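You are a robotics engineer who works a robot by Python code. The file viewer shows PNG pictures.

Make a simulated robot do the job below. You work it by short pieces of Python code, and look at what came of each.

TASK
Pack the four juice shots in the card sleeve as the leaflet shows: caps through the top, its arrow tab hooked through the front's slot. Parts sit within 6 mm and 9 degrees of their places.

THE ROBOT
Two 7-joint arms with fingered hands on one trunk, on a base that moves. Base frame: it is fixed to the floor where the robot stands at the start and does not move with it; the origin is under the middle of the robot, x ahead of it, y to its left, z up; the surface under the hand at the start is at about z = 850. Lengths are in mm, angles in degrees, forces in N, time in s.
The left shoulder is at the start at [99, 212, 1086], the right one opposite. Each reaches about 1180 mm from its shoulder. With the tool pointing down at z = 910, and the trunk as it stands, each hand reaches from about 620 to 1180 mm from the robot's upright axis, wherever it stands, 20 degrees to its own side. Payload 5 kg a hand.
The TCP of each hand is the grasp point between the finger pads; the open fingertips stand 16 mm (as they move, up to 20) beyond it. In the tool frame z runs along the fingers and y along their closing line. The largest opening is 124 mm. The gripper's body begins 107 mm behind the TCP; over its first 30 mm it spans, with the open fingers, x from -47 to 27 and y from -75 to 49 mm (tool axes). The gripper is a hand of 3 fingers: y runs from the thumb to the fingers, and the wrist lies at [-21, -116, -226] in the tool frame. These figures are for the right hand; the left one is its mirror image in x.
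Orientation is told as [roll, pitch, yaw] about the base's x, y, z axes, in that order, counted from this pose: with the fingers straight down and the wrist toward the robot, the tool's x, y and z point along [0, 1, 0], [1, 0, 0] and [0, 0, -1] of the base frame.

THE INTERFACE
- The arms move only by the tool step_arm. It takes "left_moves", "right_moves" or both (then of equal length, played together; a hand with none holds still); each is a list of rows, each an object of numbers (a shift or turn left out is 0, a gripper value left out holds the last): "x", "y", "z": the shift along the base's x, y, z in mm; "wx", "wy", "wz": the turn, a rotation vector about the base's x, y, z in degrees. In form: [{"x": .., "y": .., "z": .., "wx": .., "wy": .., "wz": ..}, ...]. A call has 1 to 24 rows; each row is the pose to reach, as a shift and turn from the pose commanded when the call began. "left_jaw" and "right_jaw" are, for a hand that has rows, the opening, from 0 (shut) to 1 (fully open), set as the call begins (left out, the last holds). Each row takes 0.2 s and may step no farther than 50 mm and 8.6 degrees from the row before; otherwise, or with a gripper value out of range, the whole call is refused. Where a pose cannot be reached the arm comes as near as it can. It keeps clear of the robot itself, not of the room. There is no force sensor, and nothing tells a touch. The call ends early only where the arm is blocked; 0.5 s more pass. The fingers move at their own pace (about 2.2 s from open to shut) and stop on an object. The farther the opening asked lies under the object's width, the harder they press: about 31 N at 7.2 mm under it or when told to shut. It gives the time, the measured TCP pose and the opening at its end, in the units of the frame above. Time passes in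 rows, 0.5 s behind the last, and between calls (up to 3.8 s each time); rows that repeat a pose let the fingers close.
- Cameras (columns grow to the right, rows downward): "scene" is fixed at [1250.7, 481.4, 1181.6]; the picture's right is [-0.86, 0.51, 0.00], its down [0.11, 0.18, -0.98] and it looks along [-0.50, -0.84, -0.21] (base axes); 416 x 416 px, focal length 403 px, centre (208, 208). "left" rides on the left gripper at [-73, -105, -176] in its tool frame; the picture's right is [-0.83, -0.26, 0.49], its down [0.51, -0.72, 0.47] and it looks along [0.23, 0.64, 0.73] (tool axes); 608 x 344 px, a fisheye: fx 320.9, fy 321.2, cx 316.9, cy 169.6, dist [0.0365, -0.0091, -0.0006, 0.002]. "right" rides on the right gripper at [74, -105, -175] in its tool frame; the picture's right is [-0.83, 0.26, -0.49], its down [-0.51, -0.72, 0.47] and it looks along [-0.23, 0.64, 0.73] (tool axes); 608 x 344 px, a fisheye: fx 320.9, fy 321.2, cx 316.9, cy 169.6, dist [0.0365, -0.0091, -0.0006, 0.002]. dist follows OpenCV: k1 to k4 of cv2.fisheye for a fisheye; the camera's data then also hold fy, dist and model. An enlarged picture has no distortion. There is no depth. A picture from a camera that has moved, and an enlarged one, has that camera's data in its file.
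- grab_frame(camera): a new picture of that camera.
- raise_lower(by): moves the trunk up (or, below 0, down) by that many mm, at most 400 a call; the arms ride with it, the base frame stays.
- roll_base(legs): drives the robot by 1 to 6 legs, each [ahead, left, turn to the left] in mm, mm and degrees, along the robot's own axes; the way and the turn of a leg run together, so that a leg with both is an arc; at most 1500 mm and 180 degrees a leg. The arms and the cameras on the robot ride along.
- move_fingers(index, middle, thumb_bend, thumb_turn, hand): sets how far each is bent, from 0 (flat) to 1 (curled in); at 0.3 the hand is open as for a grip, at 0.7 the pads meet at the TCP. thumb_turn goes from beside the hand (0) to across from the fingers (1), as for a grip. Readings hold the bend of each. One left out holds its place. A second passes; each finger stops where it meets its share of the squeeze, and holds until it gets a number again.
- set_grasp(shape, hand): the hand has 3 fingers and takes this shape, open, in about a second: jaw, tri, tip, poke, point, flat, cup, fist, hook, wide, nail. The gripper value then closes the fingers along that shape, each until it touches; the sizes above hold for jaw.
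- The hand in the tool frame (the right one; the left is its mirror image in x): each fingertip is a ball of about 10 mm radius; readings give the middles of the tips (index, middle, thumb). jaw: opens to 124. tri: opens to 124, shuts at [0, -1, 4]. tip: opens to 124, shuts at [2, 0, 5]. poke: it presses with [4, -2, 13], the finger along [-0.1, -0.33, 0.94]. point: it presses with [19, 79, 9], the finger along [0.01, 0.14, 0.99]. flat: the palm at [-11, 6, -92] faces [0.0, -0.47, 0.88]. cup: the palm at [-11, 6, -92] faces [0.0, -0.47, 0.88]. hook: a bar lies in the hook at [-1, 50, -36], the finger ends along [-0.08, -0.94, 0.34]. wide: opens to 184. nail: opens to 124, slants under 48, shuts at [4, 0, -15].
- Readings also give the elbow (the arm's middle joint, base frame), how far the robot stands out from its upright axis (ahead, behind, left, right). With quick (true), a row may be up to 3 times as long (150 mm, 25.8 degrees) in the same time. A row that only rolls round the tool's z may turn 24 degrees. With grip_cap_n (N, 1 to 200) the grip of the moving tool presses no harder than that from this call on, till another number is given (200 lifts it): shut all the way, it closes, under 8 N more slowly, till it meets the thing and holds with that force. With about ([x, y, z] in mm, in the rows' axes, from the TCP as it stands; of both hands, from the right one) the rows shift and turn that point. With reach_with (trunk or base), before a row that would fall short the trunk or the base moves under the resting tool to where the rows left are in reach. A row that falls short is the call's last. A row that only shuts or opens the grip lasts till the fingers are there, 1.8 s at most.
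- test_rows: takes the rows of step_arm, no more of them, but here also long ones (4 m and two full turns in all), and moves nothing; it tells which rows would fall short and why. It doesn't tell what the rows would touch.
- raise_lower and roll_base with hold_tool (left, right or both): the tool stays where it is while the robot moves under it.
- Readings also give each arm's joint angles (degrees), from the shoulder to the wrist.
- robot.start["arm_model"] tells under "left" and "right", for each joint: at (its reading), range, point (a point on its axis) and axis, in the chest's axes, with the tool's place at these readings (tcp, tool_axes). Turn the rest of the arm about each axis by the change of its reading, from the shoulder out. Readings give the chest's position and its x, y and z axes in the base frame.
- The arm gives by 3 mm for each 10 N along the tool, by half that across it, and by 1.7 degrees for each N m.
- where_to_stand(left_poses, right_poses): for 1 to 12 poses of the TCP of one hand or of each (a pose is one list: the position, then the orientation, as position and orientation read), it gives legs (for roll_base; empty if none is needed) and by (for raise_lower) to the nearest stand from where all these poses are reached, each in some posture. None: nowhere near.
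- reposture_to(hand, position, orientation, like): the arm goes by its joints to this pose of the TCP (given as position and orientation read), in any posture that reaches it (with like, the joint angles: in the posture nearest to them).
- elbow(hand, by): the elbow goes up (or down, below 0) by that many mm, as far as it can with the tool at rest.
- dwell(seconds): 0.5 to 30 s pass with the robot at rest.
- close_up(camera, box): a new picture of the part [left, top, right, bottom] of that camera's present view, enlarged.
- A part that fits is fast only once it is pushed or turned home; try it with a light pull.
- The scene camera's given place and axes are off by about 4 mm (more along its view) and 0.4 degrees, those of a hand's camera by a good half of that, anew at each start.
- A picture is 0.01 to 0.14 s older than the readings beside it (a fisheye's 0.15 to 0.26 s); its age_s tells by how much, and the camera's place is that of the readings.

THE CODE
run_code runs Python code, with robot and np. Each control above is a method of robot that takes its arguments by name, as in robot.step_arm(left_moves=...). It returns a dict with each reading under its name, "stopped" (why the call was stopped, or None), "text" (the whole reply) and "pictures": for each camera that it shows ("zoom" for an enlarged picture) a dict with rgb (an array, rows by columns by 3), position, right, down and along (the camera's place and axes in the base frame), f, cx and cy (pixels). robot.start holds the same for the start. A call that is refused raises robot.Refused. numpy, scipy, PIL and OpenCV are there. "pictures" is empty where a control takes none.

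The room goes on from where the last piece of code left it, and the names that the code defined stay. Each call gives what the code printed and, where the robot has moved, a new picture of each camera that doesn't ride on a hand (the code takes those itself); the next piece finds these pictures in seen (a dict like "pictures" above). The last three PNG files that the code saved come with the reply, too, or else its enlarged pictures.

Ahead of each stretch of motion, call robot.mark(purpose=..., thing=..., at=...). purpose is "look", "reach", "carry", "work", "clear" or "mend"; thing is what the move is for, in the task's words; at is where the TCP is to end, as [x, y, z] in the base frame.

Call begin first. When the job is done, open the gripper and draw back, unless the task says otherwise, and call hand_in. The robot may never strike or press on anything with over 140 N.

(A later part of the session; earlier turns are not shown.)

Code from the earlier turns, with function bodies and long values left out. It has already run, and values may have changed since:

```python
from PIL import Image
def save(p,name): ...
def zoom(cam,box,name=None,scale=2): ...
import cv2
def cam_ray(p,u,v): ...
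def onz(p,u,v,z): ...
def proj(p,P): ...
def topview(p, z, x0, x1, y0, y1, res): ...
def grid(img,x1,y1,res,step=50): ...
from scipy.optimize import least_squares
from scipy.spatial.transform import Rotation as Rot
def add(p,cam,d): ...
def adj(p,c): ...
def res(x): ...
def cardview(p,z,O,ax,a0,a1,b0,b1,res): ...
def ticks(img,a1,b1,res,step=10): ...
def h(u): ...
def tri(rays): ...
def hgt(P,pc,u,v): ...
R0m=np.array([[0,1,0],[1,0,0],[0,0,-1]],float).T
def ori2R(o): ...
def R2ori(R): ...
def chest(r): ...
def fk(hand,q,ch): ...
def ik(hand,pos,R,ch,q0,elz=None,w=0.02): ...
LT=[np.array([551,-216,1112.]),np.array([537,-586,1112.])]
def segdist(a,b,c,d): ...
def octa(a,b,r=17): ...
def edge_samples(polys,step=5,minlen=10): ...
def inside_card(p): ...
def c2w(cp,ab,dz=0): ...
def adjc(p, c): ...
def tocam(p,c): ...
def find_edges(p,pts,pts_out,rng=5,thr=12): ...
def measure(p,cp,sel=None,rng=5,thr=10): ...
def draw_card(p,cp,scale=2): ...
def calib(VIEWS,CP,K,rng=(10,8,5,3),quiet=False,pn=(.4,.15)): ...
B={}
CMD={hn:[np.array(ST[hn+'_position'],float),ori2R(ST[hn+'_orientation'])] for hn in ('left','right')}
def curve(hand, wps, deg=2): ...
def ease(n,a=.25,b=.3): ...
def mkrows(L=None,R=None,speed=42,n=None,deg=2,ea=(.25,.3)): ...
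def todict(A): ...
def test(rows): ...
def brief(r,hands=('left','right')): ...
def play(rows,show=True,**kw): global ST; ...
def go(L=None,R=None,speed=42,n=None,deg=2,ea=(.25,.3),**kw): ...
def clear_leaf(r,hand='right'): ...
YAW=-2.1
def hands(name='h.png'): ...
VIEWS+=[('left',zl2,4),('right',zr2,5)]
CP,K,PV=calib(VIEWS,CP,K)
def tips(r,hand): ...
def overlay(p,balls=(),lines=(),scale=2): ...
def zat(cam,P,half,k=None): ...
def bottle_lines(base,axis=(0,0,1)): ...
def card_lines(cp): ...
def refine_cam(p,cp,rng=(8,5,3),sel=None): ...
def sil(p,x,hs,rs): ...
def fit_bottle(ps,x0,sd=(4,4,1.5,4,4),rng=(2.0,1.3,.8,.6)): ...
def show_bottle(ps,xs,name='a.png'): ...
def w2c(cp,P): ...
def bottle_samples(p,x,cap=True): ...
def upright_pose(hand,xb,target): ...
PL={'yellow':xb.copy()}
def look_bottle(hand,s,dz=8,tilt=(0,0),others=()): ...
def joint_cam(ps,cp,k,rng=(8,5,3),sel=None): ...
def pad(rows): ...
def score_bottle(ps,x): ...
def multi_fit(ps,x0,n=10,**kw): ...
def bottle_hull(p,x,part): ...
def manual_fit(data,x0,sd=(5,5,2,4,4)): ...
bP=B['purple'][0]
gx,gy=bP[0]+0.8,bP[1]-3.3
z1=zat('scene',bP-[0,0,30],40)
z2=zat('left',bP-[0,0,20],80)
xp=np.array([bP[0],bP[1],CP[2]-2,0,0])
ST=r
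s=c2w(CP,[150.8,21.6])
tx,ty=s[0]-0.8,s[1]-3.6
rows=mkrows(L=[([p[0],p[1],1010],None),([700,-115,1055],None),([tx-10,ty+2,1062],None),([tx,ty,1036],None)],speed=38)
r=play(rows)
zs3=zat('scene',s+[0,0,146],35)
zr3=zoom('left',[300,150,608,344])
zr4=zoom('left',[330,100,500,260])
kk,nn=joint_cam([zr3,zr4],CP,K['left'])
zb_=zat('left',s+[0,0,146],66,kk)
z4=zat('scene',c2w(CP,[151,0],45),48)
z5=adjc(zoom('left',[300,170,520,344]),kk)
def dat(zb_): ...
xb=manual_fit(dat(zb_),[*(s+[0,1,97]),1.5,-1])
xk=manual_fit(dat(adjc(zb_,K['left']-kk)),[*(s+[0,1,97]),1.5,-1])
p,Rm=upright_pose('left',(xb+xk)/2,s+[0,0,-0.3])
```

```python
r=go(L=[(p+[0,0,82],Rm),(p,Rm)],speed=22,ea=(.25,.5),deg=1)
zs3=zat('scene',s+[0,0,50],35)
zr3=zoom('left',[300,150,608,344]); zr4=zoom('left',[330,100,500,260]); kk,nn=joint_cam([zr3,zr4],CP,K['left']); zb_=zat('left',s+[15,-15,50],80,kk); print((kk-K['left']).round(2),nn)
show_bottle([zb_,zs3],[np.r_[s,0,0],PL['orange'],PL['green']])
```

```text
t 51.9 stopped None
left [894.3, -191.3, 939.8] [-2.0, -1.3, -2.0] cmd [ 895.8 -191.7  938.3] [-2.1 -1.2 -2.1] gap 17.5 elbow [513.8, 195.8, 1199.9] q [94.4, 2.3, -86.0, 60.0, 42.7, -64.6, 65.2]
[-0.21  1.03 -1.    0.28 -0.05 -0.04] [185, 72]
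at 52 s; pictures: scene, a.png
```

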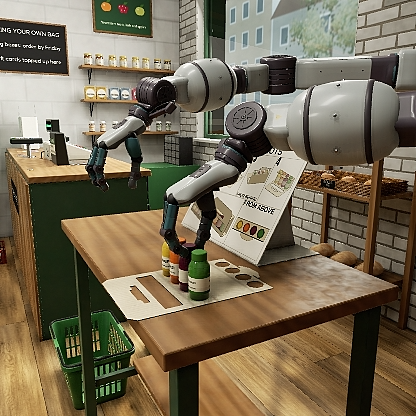

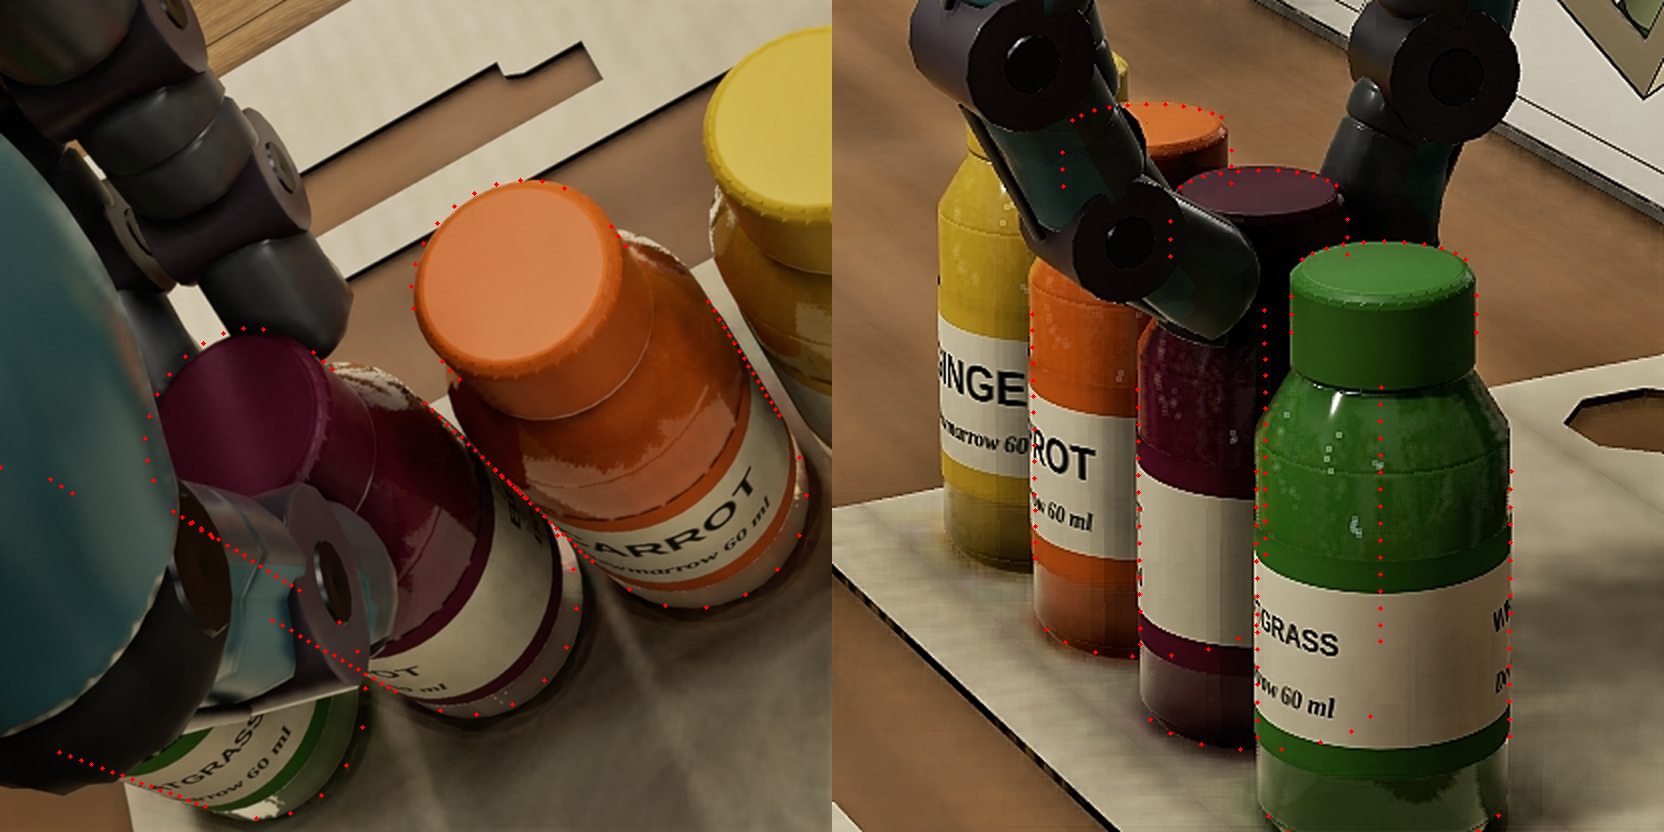

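```python
PL['purple']=np.r_[s,0,0]
YC=CP[3]
Rcard=Rot.from_euler('z',YC,degrees=True).as_matrix()
def cw(a,b,hh): return c2w(CP,[a,b],hh)
def Rtool(yaw=0,pitch=0,roll=0,theta=0):
    # yaw about z, pitch>0 swings the fingers forward (own axis), theta about the card's b axis
    return Rcard@Rot.from_euler('y',theta,degrees=True).as_matrix()@Rot.from_euler('z',yaw,degrees=True).as_matrix()@Rot.from_euler('y',-pitch,degrees=True).as_matrix()@Rot.from_euler('x',roll,degrees=True).as_matrix()@R0m
ch=chest(ST); print(ch[0])
LT2=(LT[0],np.array([535,-640,1112.]))
def chk(hand,p,Rm,elzs=(1200,1300,1400),dx=0):
    for elz in elzs:
        q,e,P=ik(hand,np.array(p,float),Rm,(ch[0]+[dx,0,0],ch[1]),np.array(ST[hand+'_joint angles']),elz)
        print('   ',q.round(),round(e,1),'elb',P[3].round(),'wr',P[5].round(),'leaf',round(segdist(P[3],P[5],*LT2)))
for th in (0,45):
    t=np.radians(th); c=np.array([127.5-106*np.cos(t),-90.5,106*np.sin(t)])
    print('R pinch',th); chk('right',cw(*c),Rtool(90,theta=th))
for yaw in (0,30):
    Rm=Rtool(yaw); print('R front',yaw); chk('right',cw(291,-50,-14)-Rm@[-4,40,-15],Rm)
    print('R front up',yaw); chk('right',cw(187,-50,100)-Rm@[-4,40,-15],Rm)
for nm,c,pi in (('start',(48,90,55),35),('vert',(116,90,120),20),('end',(155,92,88),0)):
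    Rm=Rtool(-30,pi); print('L',nm); chk('left',cw(*c)-Rm@[0,-60,3],Rm,(1150,1300))
```

```text
[  28.3    0.1 1326.3]
R pinch 0
    [ 88.  47. -87.  68. 119. -63. -80.] 0.0 elb [ 377. -539. 1200.] wr [ 782. -413. 1074.] leaf 36
    [ 109.   43. -125.   68.  149.  -51.  -94.] 0.0 elb [ 416. -517. 1299.] wr [ 782. -413. 1074.] leaf 94
    [ 115.   39. -139.   68.  164.  -49. -102.] 0.1 elb [ 434. -494. 1336.] wr [ 782. -413. 1074.] leaf 114
R pinch 45
    [  93.   17.  -70.    9.  108. -111.  -77.] 33.2 elb [ 500. -318. 1205.] wr [ 919. -417. 1099.] leaf 79
    [  93.   17.  -69.    9.  107. -111.  -77.] 33.2 elb [ 500. -318. 1205.] wr [ 919. -417. 1099.] leaf 79
    [  93.   17.  -69.    9.  107. -111.  -77.] 33.2 elb [ 500. -318. 1205.] wr [ 919. -417. 1099.] leaf 79
R front 0
    [  94.   25. -100.   44.   70.  -36.   36.] 0.0 elb [ 479. -383. 1200.] wr [ 880. -277. 1045.] leaf 58
    [ 108.   16. -147.   44.  112.  -19.   35.] 0.0 elb [ 511. -328. 1285.] wr [ 880. -277. 1045.] leaf 125
    [ 108.   16. -147.   44.  112.  -19.   35.] 0.1 elb [ 511. -328. 1285.] wr [ 880. -277. 1045.] leaf 125
R front up 0
    [ 89.  43. -78.  80.  50. -58.  48.] 0.0 elb [ 403. -509. 1200.] wr [ 776. -273. 1159.] leaf 72
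    [ 107.   42. -108.   80.   60.  -46.   58.] 0.0 elb [ 426. -505. 1300.] wr [ 776. -273. 1159.] leaf 130
    [ 123.   34. -137.   80.   69.  -32.   70.] 0.0 elb [ 452. -456. 1400.] wr [ 776. -273. 1159.] leaf 175
R front 30
    [  95.   20. -110.   25.  132.  -36.  -40.] 0.0 elb [ 491. -346. 1199.] wr [ 907. -354. 1045.] leaf 63
    [ 100.   17. -137.   25.  164.  -33.  -49.] 0.1 elb [ 501. -331. 1222.] wr [ 906. -354. 1045.] leaf 83
    [ 100.   17. -137.   25.  164.  -33.  -49.] 0.3 elb [ 501. -332. 1223.] wr [ 906. -354. 1045.] leaf 83
R front up 30
    [ 88.  44. -75.  72.  77. -49.  -1.] 0.0 elb [ 395. -519. 1200.] wr [ 803. -350. 1159.] leaf 73
    [ 107.   43. -109.   72.   95.  -34.    1.] 0.0 elb [ 417. -516. 1300.] wr [ 803. -350. 1159.] leaf 133
    [ 124.   34. -142.   72.  131.  -18.  -15.] 0.0 elb [ 448. -462. 1399.] wr [ 803. -350. 1159.] leaf 184
L start
    [ 87.  25. -91.  90.  -4. -35.  82.] 0.0 elb [ 462.  381. 1150.] wr [ 660.   -5. 1058.] leaf 244
    [ 109.   18. -123.   90.  -13.  -38.  121.] 0.0 elb [ 510.  335. 1300.] wr [ 660.   -5. 1058.] leaf 244
L vert
    [ 86.  16. -73.  74.  38. -42.  34.] 0.0 elb [ 485.  309. 1150.] wr [ 767.  -32. 1164.] leaf 289
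    [ 108.   16. -108.   74.   41.  -28.   64.] 0.0 elb [ 517.  307. 1300.] wr [ 767.  -32. 1164.] leaf 289
L end
    [ 85.  -3. -53.  42.  44. -58.   3.] 0.0 elb [ 493.  161. 1150.] wr [ 870.  -71. 1165.] leaf 294
    [ 108.   -1. -119.   42.  104.  -34.   13.] 0.0 elb [ 524.  172. 1299.] wr [ 870.  -71. 1165.] leaf 319
at 52 s; pictures: none, as the robot has not moved
```

```python
zw=adjc(zoom('scene',[336,290,416,416],'a.png'),K['scene'])
for dx in (100,150):
  print('dx',dx)
  for th in (0,35):
    t=np.radians(th); c=np.array([127.5-106*np.cos(t),-90.5,106*np.sin(t)])
    print('R pinch',th); chk('right',cw(*c),Rtool(90,theta=th),(1250,1350),dx)
  for yaw in (20,):
    Rm=Rtool(yaw); print('R front',yaw); chk('right',cw(291,-50,-14)-Rm@[-4,40,-15],Rm,(1250,1350),dx)
im=overlay(zw,lines=[np.array([[x,-400,z],[x,400,z]],float) for x in (250,300,350,400) for z in (0,)]+[np.array([[200,y,0],[500,y,0]],float) for y in (-300,-200,-100,0)],scale=2); Image.fromarray(im).save('b.png')
print(ST['stands out'])
```

```text
dx 100
R pinch 0
    [  96.   58. -102.   88.  123.  -51.  -77.] 0.0 elb [ 421. -599. 1250.] wr [ 782. -413. 1074.] leaf 72
    [ 119.   50. -138.   88.  151.  -40.  -93.] 0.0 elb [ 470. -564. 1349.] wr [ 782. -413. 1074.] leaf 131
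R pinch 35
    [ 100.   41. -107.   57.  143.  -88.  -70.] 0.0 elb [ 525. -498. 1250.] wr [ 927. -418. 1082.] leaf 121
    [ 112.   35. -136.   57.  164.  -83.  -81.] 0.0 elb [ 553. -466. 1315.] wr [ 927. -418. 1082.] leaf 178
R front 20
    [ 100.   39. -113.   68.   80.  -26.   22.] 0.0 elb [ 533. -487. 1250.] wr [ 893. -330. 1045.] leaf 116
    [ 115.   29. -147.   68.  109.   -9.   18.] 0.0 elb [ 577. -423. 1341.] wr [ 893. -330. 1045.] leaf 189
dx 150
R pinch 0
    [  94.   63. -100.   97.  118.  -49.  -73.] 0.0 elb [ 434. -623. 1250.] wr [ 782. -413. 1074.] leaf 76
    [ 120.   56. -138.   97.  143.  -37.  -88.] 0.0 elb [ 486. -593. 1349.] wr [ 782. -413. 1074.] leaf 137
R pinch 35
    [  98.   48. -104.   70.  139.  -84.  -66.] 0.0 elb [ 536. -543. 1250.] wr [ 927. -418. 1082.] leaf 126
    [ 117.   40. -140.   70.  164.  -76.  -80.] 0.0 elb [ 580. -499. 1345.] wr [ 927. -418. 1082.] leaf 209
R front 20
    [ 100.   45. -110.   79.   67.  -28.   33.] 0.0 elb [ 553. -526. 1250.] wr [ 893. -330. 1045.] leaf 125
    [ 117.   35. -144.   79.   69.  -11.   54.] 0.0 elb [ 602. -466. 1350.] wr [ 893. -330. 1045.] leaf 207
[1005.0, 260.0, 285.0, 656.0]
at 52 s; pictures: a.png, b.png
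```

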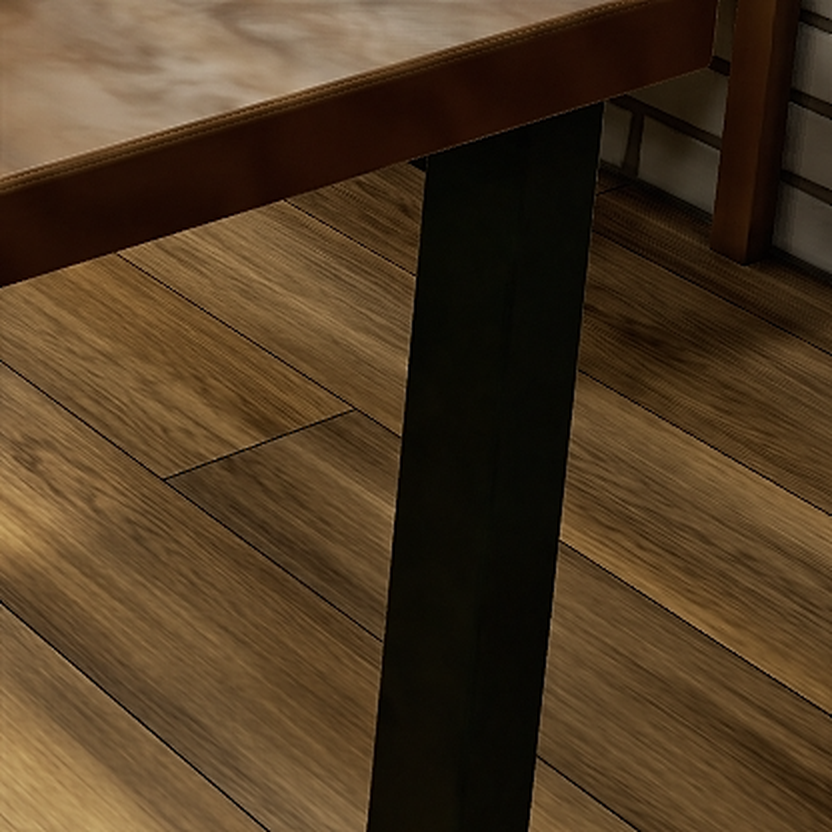

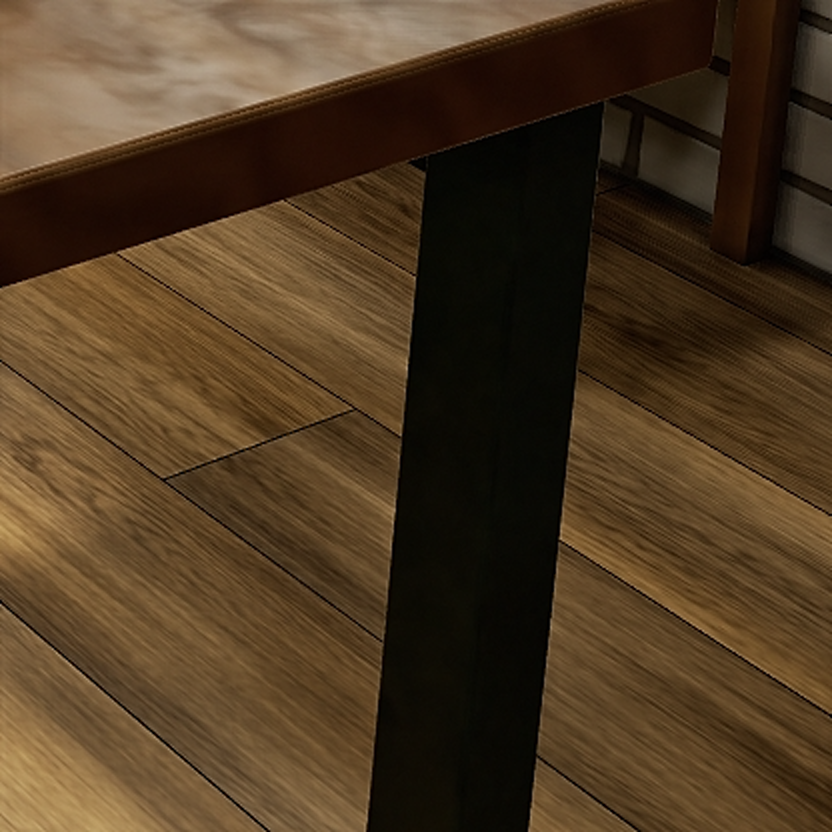

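```python
p=CMD['left'][0].copy()
TH=np.array([0.3,-71.8,2.0])
RmL=Rtool(-20,55); pL=cw(-45,125,85)-RmL@TH; print(pL.round())
robot.mark(purpose='clear',thing='purple (beetroot) juice shot',at=list(pL.round()))
r=robot.step_arm(left_moves=[{}],left_jaw=0.42); ST=r
rows=mkrows(L=[([p[0],p[1],1005],None),([810,-120,1030],Rtool(-8,22)),(pL,RmL)],speed=42)
test(rows); r=play(rows,left_jaw=1.0)
robot.mark(purpose='reach',thing='card sleeve (stand nearer to fold it)',at=[765,-296,860])
r=robot.roll_base(legs=[[110,0,0]],hold_tool='both'); ST=r; brief(r); print(r['robot x, y, heading'],r['chest position'],clear_leaf(r))
La,Ra=hands()
```

```text
[743. -93. 993.]
every row is in reach
left fingertips at the last pose, as now bent (base frame): [[763.0, -110.0, 1021.0], [772.0, -88.0, 1020.0], [727.0, -86.0, 961.0]]
t 56.6 stopped None
left [743.2, -92.6, 994.2] [0.2, -55.1, -22.2] cmd [743.5 -93.5 993.3] [  0.  -55.  -22.1] gap 118.0 elbow [417.3, 443.9, 1117.9] q [80.9, 33.1, -94.4, 110.4, -37.3, -59.7, 102.2]
t 59.6 stopped None
left [742.4, -91.7, 993.7] [0.2, -55.1, -22.2] cmd [743.5 -93.5 993.3] [  0.  -55.  -22.1] gap 118.0 elbow [500.4, 459.6, 1094.2] q [75.9, 35.3, -96.6, 123.2, -40.9, -69.8, 96.8]
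right [923.3, -515.5, 1020.2] [0.1, 0.0, -2.1] cmd [ 925. -515. 1020.] [ 0.   0.  -2.1] gap 51.2 elbow [384.4, -634.8, 1329.6] q [113.7, 65.7, -106.0, 84.4, 76.2, -44.7, 28.5]
[107.0, -1.8, -0.3] [135.8, -1.4, 1324.6] 182
at 60 s; pictures: scene, h.png
```

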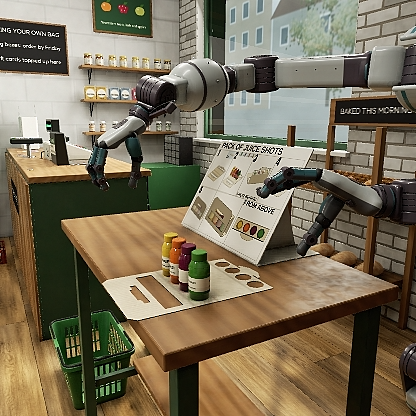

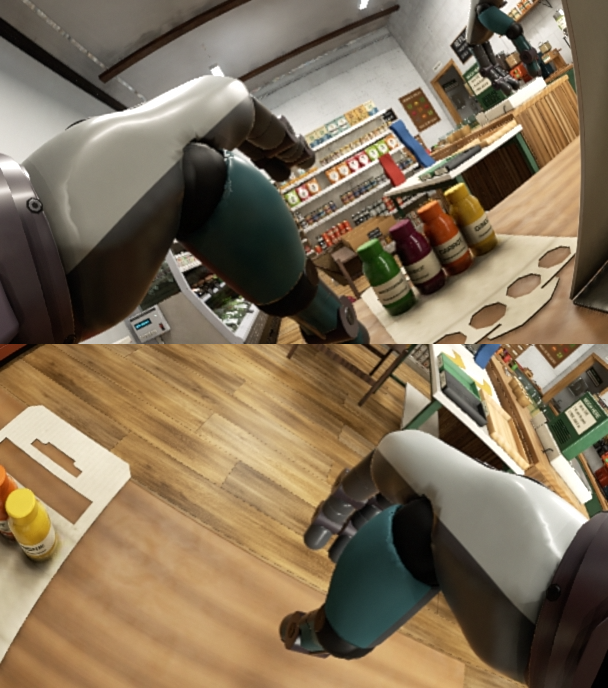

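```python
robot.mark(purpose='reach',thing="card sleeve's top flap",at=[765,-296,858])
r=robot.set_grasp(shape='nail',hand='right'); ST=r; print(r['right_fingertips'],r['right_bend'],r['right_finger_gap'])
RmR=Rtool(90); pR=cw(21.4,-90.5,52)-RmR@[4,0,0]; print(pR.round(1))
rows=mkrows(R=[([800,-380,1010],Rtool(60)),([pR[0],pR[1]-3,960],RmR),(pR,RmR)],speed=42)
test(rows)
p0,R0_=CMD['right']
q=np.array(ST['right_joint angles']); ch=chest(ST)
for A in rows['right'][::3]:
    q,e,P=ik('right',p0+A[:3],Rot.from_rotvec(np.radians(A[3:])).as_matrix()@R0_,ch,q,1310); print((p0+A[:3]).round(),q.round(),round(e,1),round(segdist(P[3],P[5],*LT2)))
```

```text
[[-0.1, 69.9, 3.5], [-13.4, -3.8, -54.3], [0.0, -70.5, 1.4]] [0.31, 0.92, 0.34, 0.98] 117.6
[ 769.3 -296.3  900.4]
every row is in reach
right fingertips at the last pose, as now bent (base frame): [[771.0, -226.0, 898.0], [781.0, -302.0, 955.0], [766.0, -369.0, 898.0]]
[ 923. -513. 1020.] [107.  66. -97.  84.  74. -47.  27.] 0.0 172
[ 901. -488. 1018.] [107.  68. -97.  88.  81. -45.  14.] 0.0 169
[ 860. -442. 1013.] [107.  70. -98.  92.  96. -44. -11.] 0.0 164
[ 820. -394. 1004.] [108.  70. -99.  95. 110. -47. -35.] 0.0 159
[ 786. -344.  987.] [ 108.   67. -102.   96.  119.  -53.  -56.] 0.0 153
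[ 771. -301.  932.] [ 109.   61. -111.   94.  127.  -52.  -72.] 0.0 136
[ 769. -296.  900.] [ 110.   59. -116.   92.  130.  -49.  -77.] 0.0 126
at 61 s; pictures: scene
```

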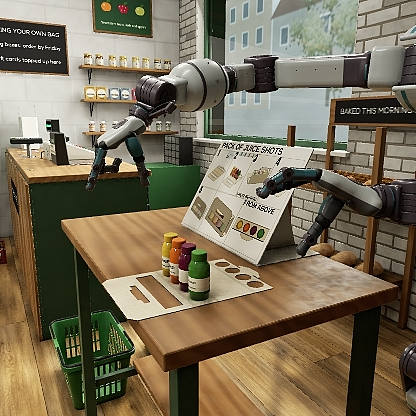

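```python
r=play(rows,right_jaw=0.2); print(r['right_fingertips'],r['right_bend'],clear_leaf(r))
tr=tips(r,'right'); print(w2c(CP,tr).round(1))
c=(tr[0]+tr[2])/2
z1=zat('scene',c-[0,0,15],35); z2=zat('left',c-[0,0,15],45); z3=zat('right',c-[0,0,20],60)
Image.fromarray(overlay(z1,[(tr[0],10),(tr[2],10)],card_lines(CP))).save('a.png')
Image.fromarray(overlay(z2,[(tr[0],10),(tr[2],10)],card_lines(CP))).save('b.png')
Image.fromarray(overlay(z3,[(tr[0],10),(tr[2],10)],card_lines(CP))).save('c.png')
```

```text
t 66.9 stopped None
right [768.1, -296.2, 901.1] [-0.2, -0.2, 87.9] cmd [ 769.3 -296.3  900.4] [ 0.   0.  87.9] gap 24.1 elbow [414.3, -613.2, 1264.7] q [98.3, 60.8, -98.9, 92.7, 120.8, -54.8, -72.0]
[[5.4, 22.5, -13.6], [-12.9, -3.8, -56.3], [2.7, -23.2, -15.9]] [0.72, 0.93, 0.5, 1.0] 99
[[  18.8  -68.    66.4]
 [  36.9  -94.4  109.1]
 [  21.5 -113.7   68.5]]
at 67 s; pictures: scene, a.png, b.png, c.png
```

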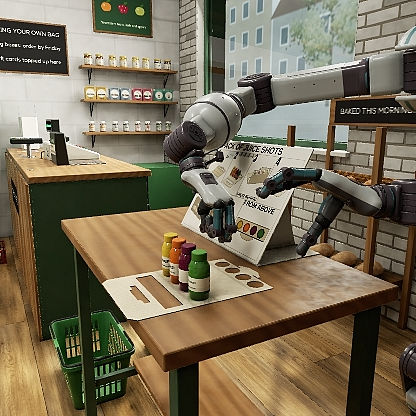

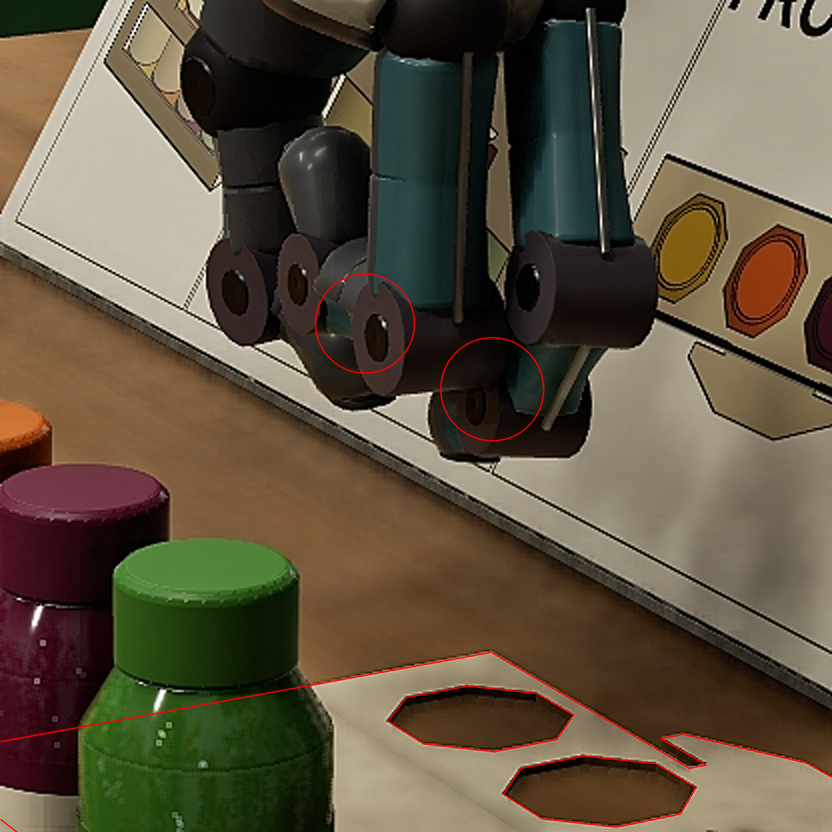

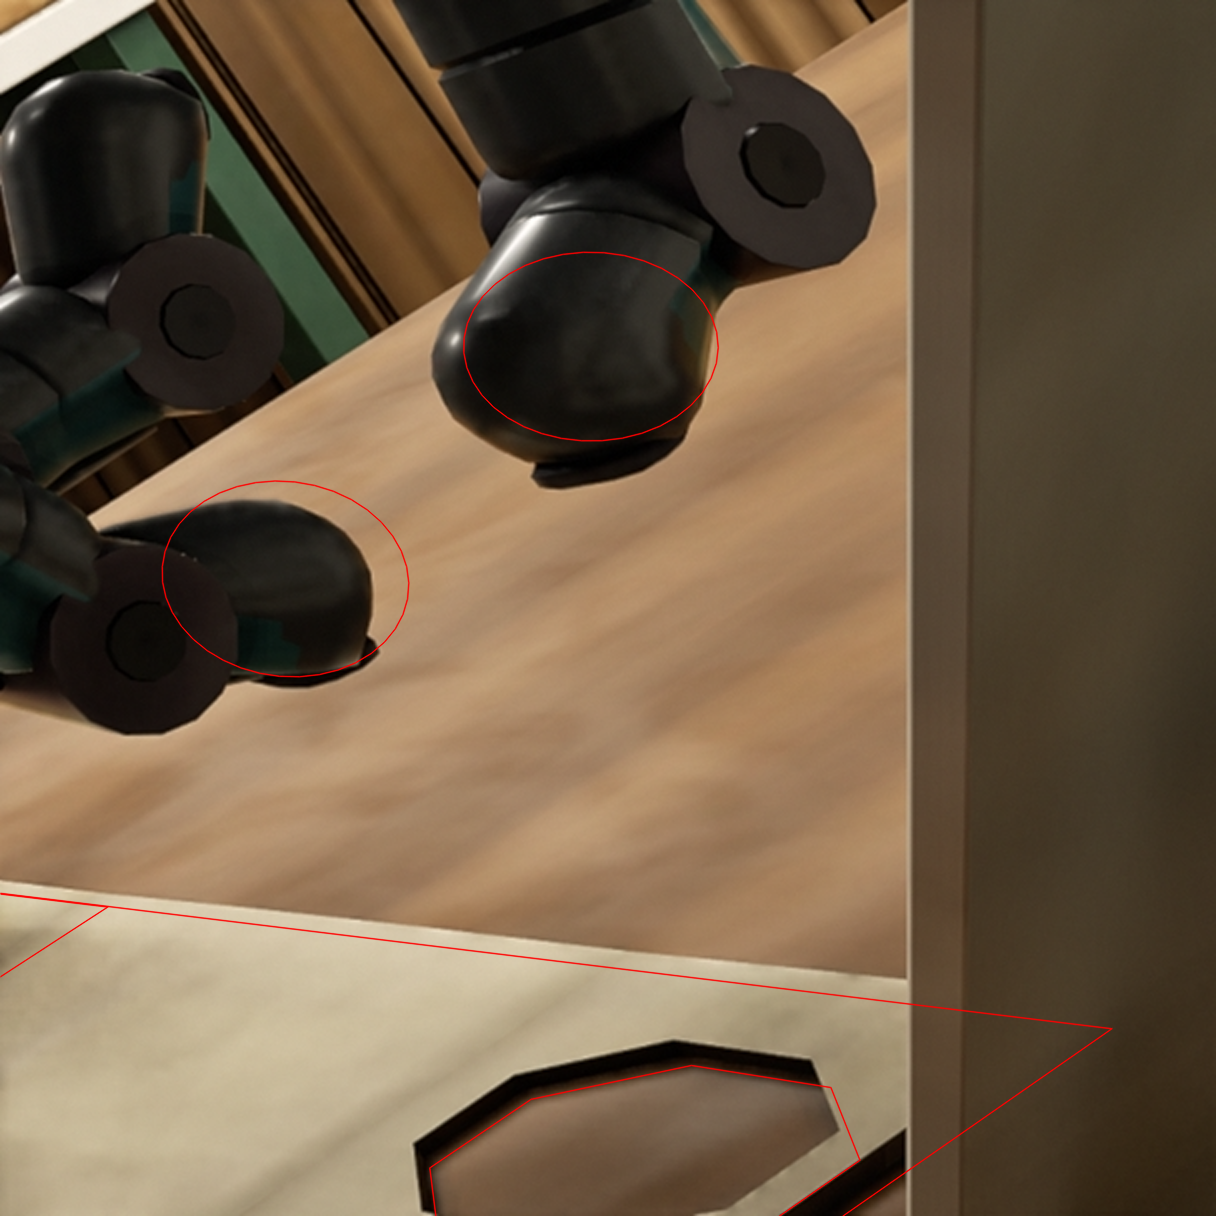

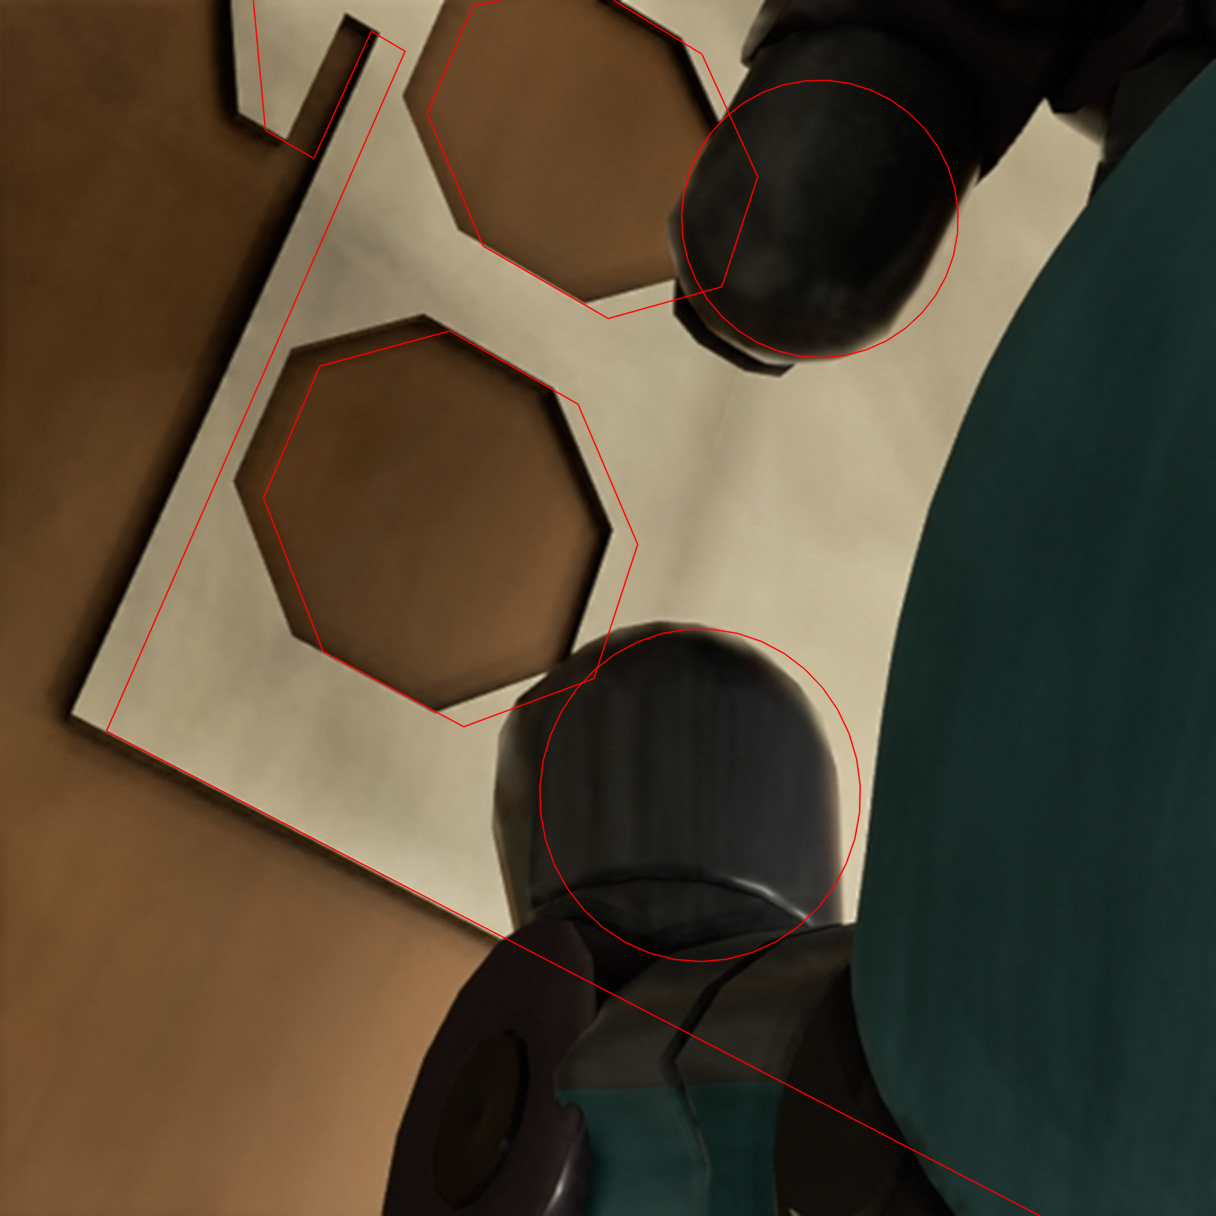

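```python
zr5=zoom('right',[150,40,380,300]); zl5=zoom('left',[400,215,590,344]); zr6=zoom('right',[200,150,340,300])
def calib(VIEWS,CP,K,rng=(10,8,5,3),pn=(.5,.15),PV0=None,along=4):
    npz=max(v[2] for v in VIEWS if v[2] is not None)+1
    pv=np.zeros((npz,6))
    if PV0 is not None: pv[:len(PV0)]=PV0
    x=np.r_[CP,K['left'],K['right'],K['scene'],pv.ravel()]
    def cam(x,v):
        i={'left':4,'right':10,'scene':16}[v[0]]; c=x[i:i+6].copy()
        if v[2] is not None: c+=x[22+6*v[2]:28+6*v[2]]
        return adjc(v[1],c)
    for k in range(len(rng)):
        M=[measure(cam(x,v),x[:4],rng=rng[k]) for v in VIEWS]
        def f(x):
            r=[]
            for v,m in zip(VIEWS,M):
                e=((proj(cam(x,v),c2w(x[:4],m[:,:2]))-m[:,2:4])*m[:,4:6]).sum(1)/1.0
                r.append(np.sign(e)*np.sqrt(2*np.log1p(e*e/2)))
            r.append(x[4:22]/np.array([2,2,along]+[.22]*3+[2,2,along]+[.22]*3+[3,3,6]+[.3]*3))
            r.append(x[22:]/np.tile([pn[0]]*3+[pn[1]]*3,npz))
            return np.concatenate(r)
        s=least_squares(f,x); x=s.x
    cov=np.linalg.inv(s.jac.T@s.jac)
    print('n',[len(m) for m in M],'rms',np.sqrt(np.mean(s.fun**2)).round(2),'card',x[:4].round(2),'sd',np.sqrt(np.diag(cov)[:4]).round(2)); print(x[4:].reshape(-1,6).round(2))
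    return x[:4].copy(),{'left':x[4:10].copy(),'right':x[10:16].copy(),'scene':x[16:22].copy()},x[22:].reshape(-1,6)
V2=VIEWS+[('right',zr5,6),('left',zl5,7)]
CP2,K2,PV2=calib(V2,CP,K,rng=(16,12,8,5,3),PV0=PV)
Image.fromarray(np.hstack([draw_card(adjc(zr5,K2['right']+PV2[6]),CP2,1),draw_card(adjc(zl5,K2['left']+PV2[7]),CP2,1)])).save('a.png')
```

```text
n [231, 289, 136, 108, 130, 287, 289, 289, 283, 108, 148] rms 0.3 card [ 745.77 -206.85  850.34   -2.15] sd [0.49 0.55 0.68 0.08]
[[ 2.59  1.19  1.63  0.04 -0.2   0.05]
 [ 3.29 -0.34 -7.18  0.17  0.07 -0.23]
 [-4.6  -0.7   6.91 -0.19  0.09 -0.35]
 [-0.19  0.06 -0.68  0.05 -0.08 -0.07]
 [ 0.44 -0.17  0.3   0.13  0.09  0.04]
 [ 0.77  0.26  0.3  -0.32 -0.02  0.09]
 [-0.71  0.98 -0.76 -0.15 -0.14 -0.15]
 [-0.34 -0.41  0.42  0.21 -0.05 -0.02]
 [ 0.47 -0.86 -0.09  0.16  0.19  0.11]
 [ 0.01  0.03  0.43 -0.07 -0.1  -0.1 ]
 [-0.08  0.16 -0.02  0.08  0.06  0.03]]
at 67 s; pictures: a.png
```

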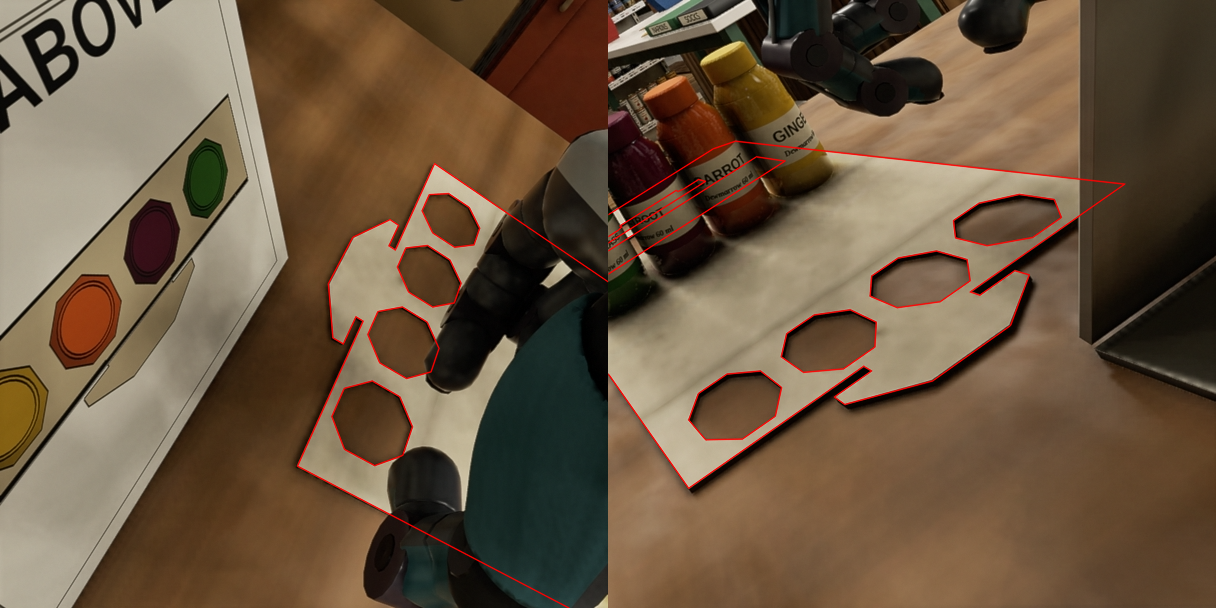

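```python
dCP=CP2-CP
PLc={k:w2c(CP,v[:3]) for k,v in PL.items()}
CP,K,PV,VIEWS=CP2,K2,PV2,V2; YC=CP[3]; Rcard=Rot.from_euler('z',YC,degrees=True).as_matrix()
PL={k:np.r_[cw(v[0],v[1],0),0,0] for k,v in PLc.items()}
kr=K['right']+PV[6]; kl=K['left']+PV[7]
n1=zat('left',c-[0,-8,8],30,kl); n2=zat('scene',c-[0,0,5],20); n3=zat('right',c-[0,0,5],48,kr)
def sv(p,name,sc=832): Image.fromarray(np.clip(255*(cv2.resize(p['rgb'],(sc,sc),interpolation=cv2.INTER_CUBIC)/255.)**0.6,0,255).astype(np.uint8)).save(name)
sv(n1,'a.png'); sv(n2,'b.png'); sv(n3,'c.png')
```

```text
at 67 s; pictures: a.png, b.png, c.png
```

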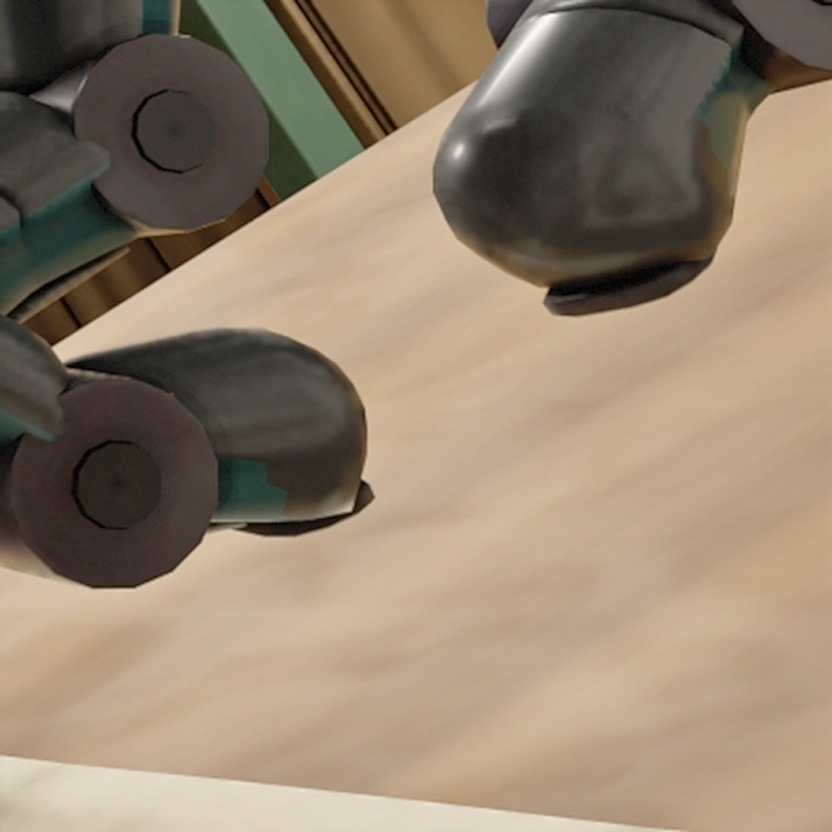

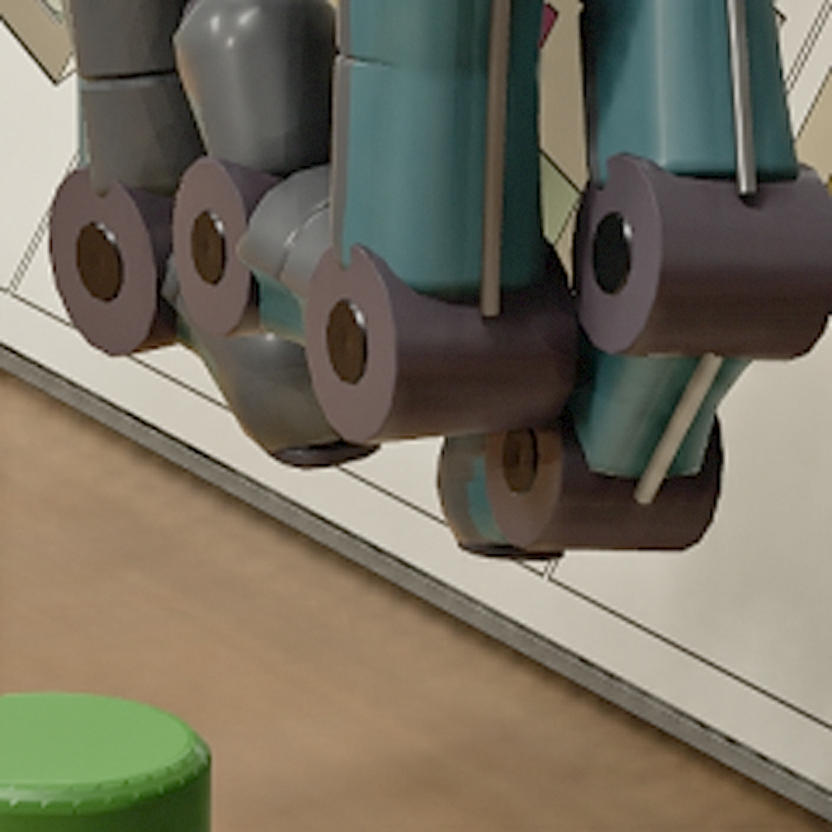

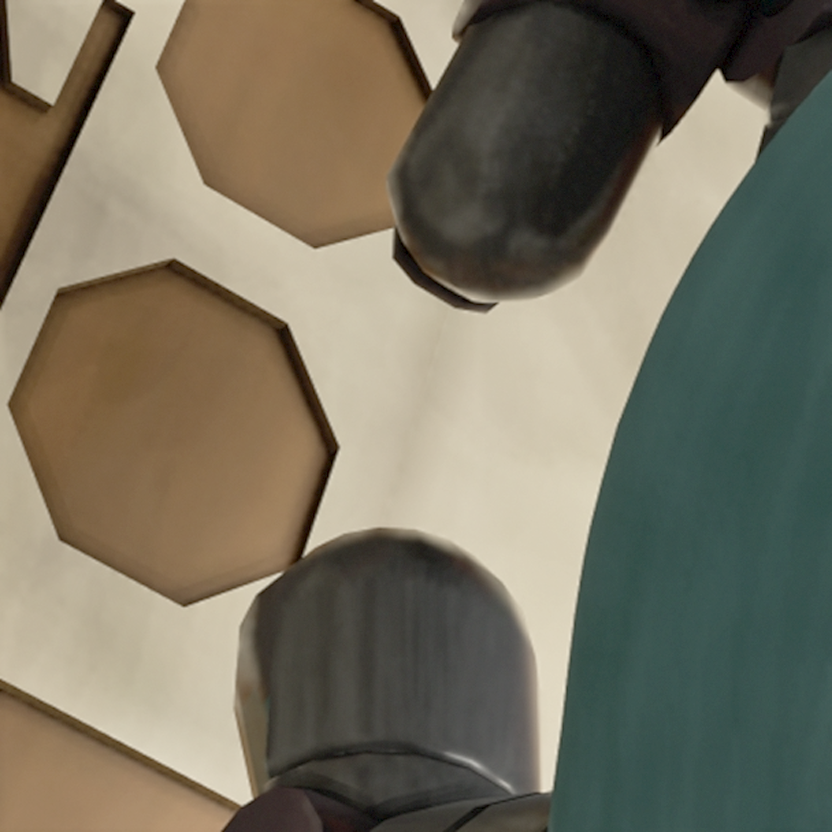

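```python
def ray832(p,u,v): sc=832/p['rgb'].shape[0]; return cam_ray(p,(u+.5)/sc-.5,(v+.5)/sc-.5)
def ona(p,u,v,a):
    o,d=ray832(p,u,v); oc=w2c(CP,o); dc=Rcard.T@d; return oc+dc*(a-oc[0])/dc[0]
P,e=tri([ray832(n1,373,494),ray832(n3,440,293)]); print('index nail tip',w2c(CP,P).round(1),np.round(e,1))
P,e=tri([ray832(n1,549,303),ray832(n2,335,464)]); print('thumb nail tip',w2c(CP,P).round(1),np.round(e,1))
print('TCP',w2c(CP,np.array(ST['right_position'])).round(1),'tips',w2c(CP,tips(ST,'right')).round(1))
for nm,uv,a in (('idx nail tip',(373,494),20),('idx nail low',(300,535),18),('DIP near centre',(118,485),9),('DIP near low',(165,578),9),('DIP near low2',(200,550),9),('th nail tip',(549,306),22),('th nail low',(600,313),21),('th nail back',(710,265),21),('th ball front',(434,180),22),('idx ball front',(367,430),20)):
    print(nm,ona(n1,*uv,a).round(1))
for nm,uv,a in (('idx nail low',(505,556),20),('DIP far centre',(520,460),31),('DIP low',(600,549),20),('th nail low',(325,466),22)):
    print('scene',nm,ona(n2,*uv,a).round(1))
print('camera up in left zoom',proj(n1,cw(20,-80,60))-proj(n1,cw(20,-80,50)),proj(n1,cw(20,-90,50))-proj(n1,cw(20,-80,50)))
```

```text
index nail tip [ 22.4 -73.9  52.3] [1.5 1.5]
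thumb nail tip [  25.7 -104.2   54.7] [0.9 0.9]
TCP [ 25.7 -88.4  50.8] tips [[  20.2  -66.    64.4]
 [  38.4  -92.4  107.1]
 [  22.9 -111.7   66.6]]
idx nail tip [ 20.  -73.5  52.1]
idx nail low [ 18.  -63.7  53.4]
DIP near centre [  9.  -45.2  69. ]
DIP near low [  9.  -44.1  60.3]
DIP near low2 [  9.  -48.3  60.7]
th nail tip [  22.  -101.    56.8]
th nail low [  21.  -104.1   54.2]
th nail back [  21.  -116.5   52.4]
th ball front [ 22.  -98.6  72.2]
idx ball front [ 20.  -76.7  57.1]
scene idx nail low [ 20.  -74.9  50.1]
scene DIP far centre [ 31.  -53.5  68.5]
scene DIP low [ 20.  -54.5  56.5]
scene th nail low [  22.  -112.6   50.8]
camera up in left zoom [-45.9475509  -67.77312161] [ 60.04682575 -38.99994593]
at 67 s; pictures: none, as the robot has not moved
```

```python
robot.mark(purpose='reach',thing="card sleeve's top flap",at=[768,-298,849])
r=robot.elbow(hand='right',by=55); ST=r; brief(r,['right']); print(clear_leaf(r))
meas=np.array([25.7,-88.4,50.8]); d=Rcard@(np.array([25.4,-90.2,-1.8])-meas)
p=CMD['right'][0]+d
r=go(R=[(p+[0,0,20],None),(p,None)],n=5,deg=1,ea=(.2,.6)); print(clear_leaf(r),r['right_fingertips'],w2c(CP,np.array(r['right_position'])).round(1))
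c=cw(21,-90,8)
n1=zat('left',c+[0,10,0],32,kl); n2=zat('scene',c,22); n3=zat('right',c,48,kr)
sv(n1,'a.png'); sv(n2,'b.png'); sv(n3,'c.png')
```

```text
t 68.3 stopped None
right [767.8, -296.7, 901.3] [-0.2, -0.2, 87.9] cmd [ 769.3 -296.3  900.4] [ 0.   0.  87.9] gap 24.1 elbow [435.6, -601.0, 1320.2] q [112.3, 58.2, -119.4, 92.5, 132.3, -48.0, -78.5]
130
t 69.7 stopped None
right [767.8, -299.7, 848.1] [0.2, -0.2, 88.0] cmd [ 768.9 -298.1  847.8] [ 0.   0.  87.9] gap 24.1 elbow [445.7, -593.2, 1295.5] q [107.9, 56.3, -119.9, 89.2, 134.1, -45.4, -83.0]
103 [[5.4, 22.5, -13.6], [-12.9, -3.8, -56.3], [2.7, -23.2, -15.9]] [ 25.5 -92.   -2.2]
at 70 s; pictures: scene, a.png, b.png, c.png
```

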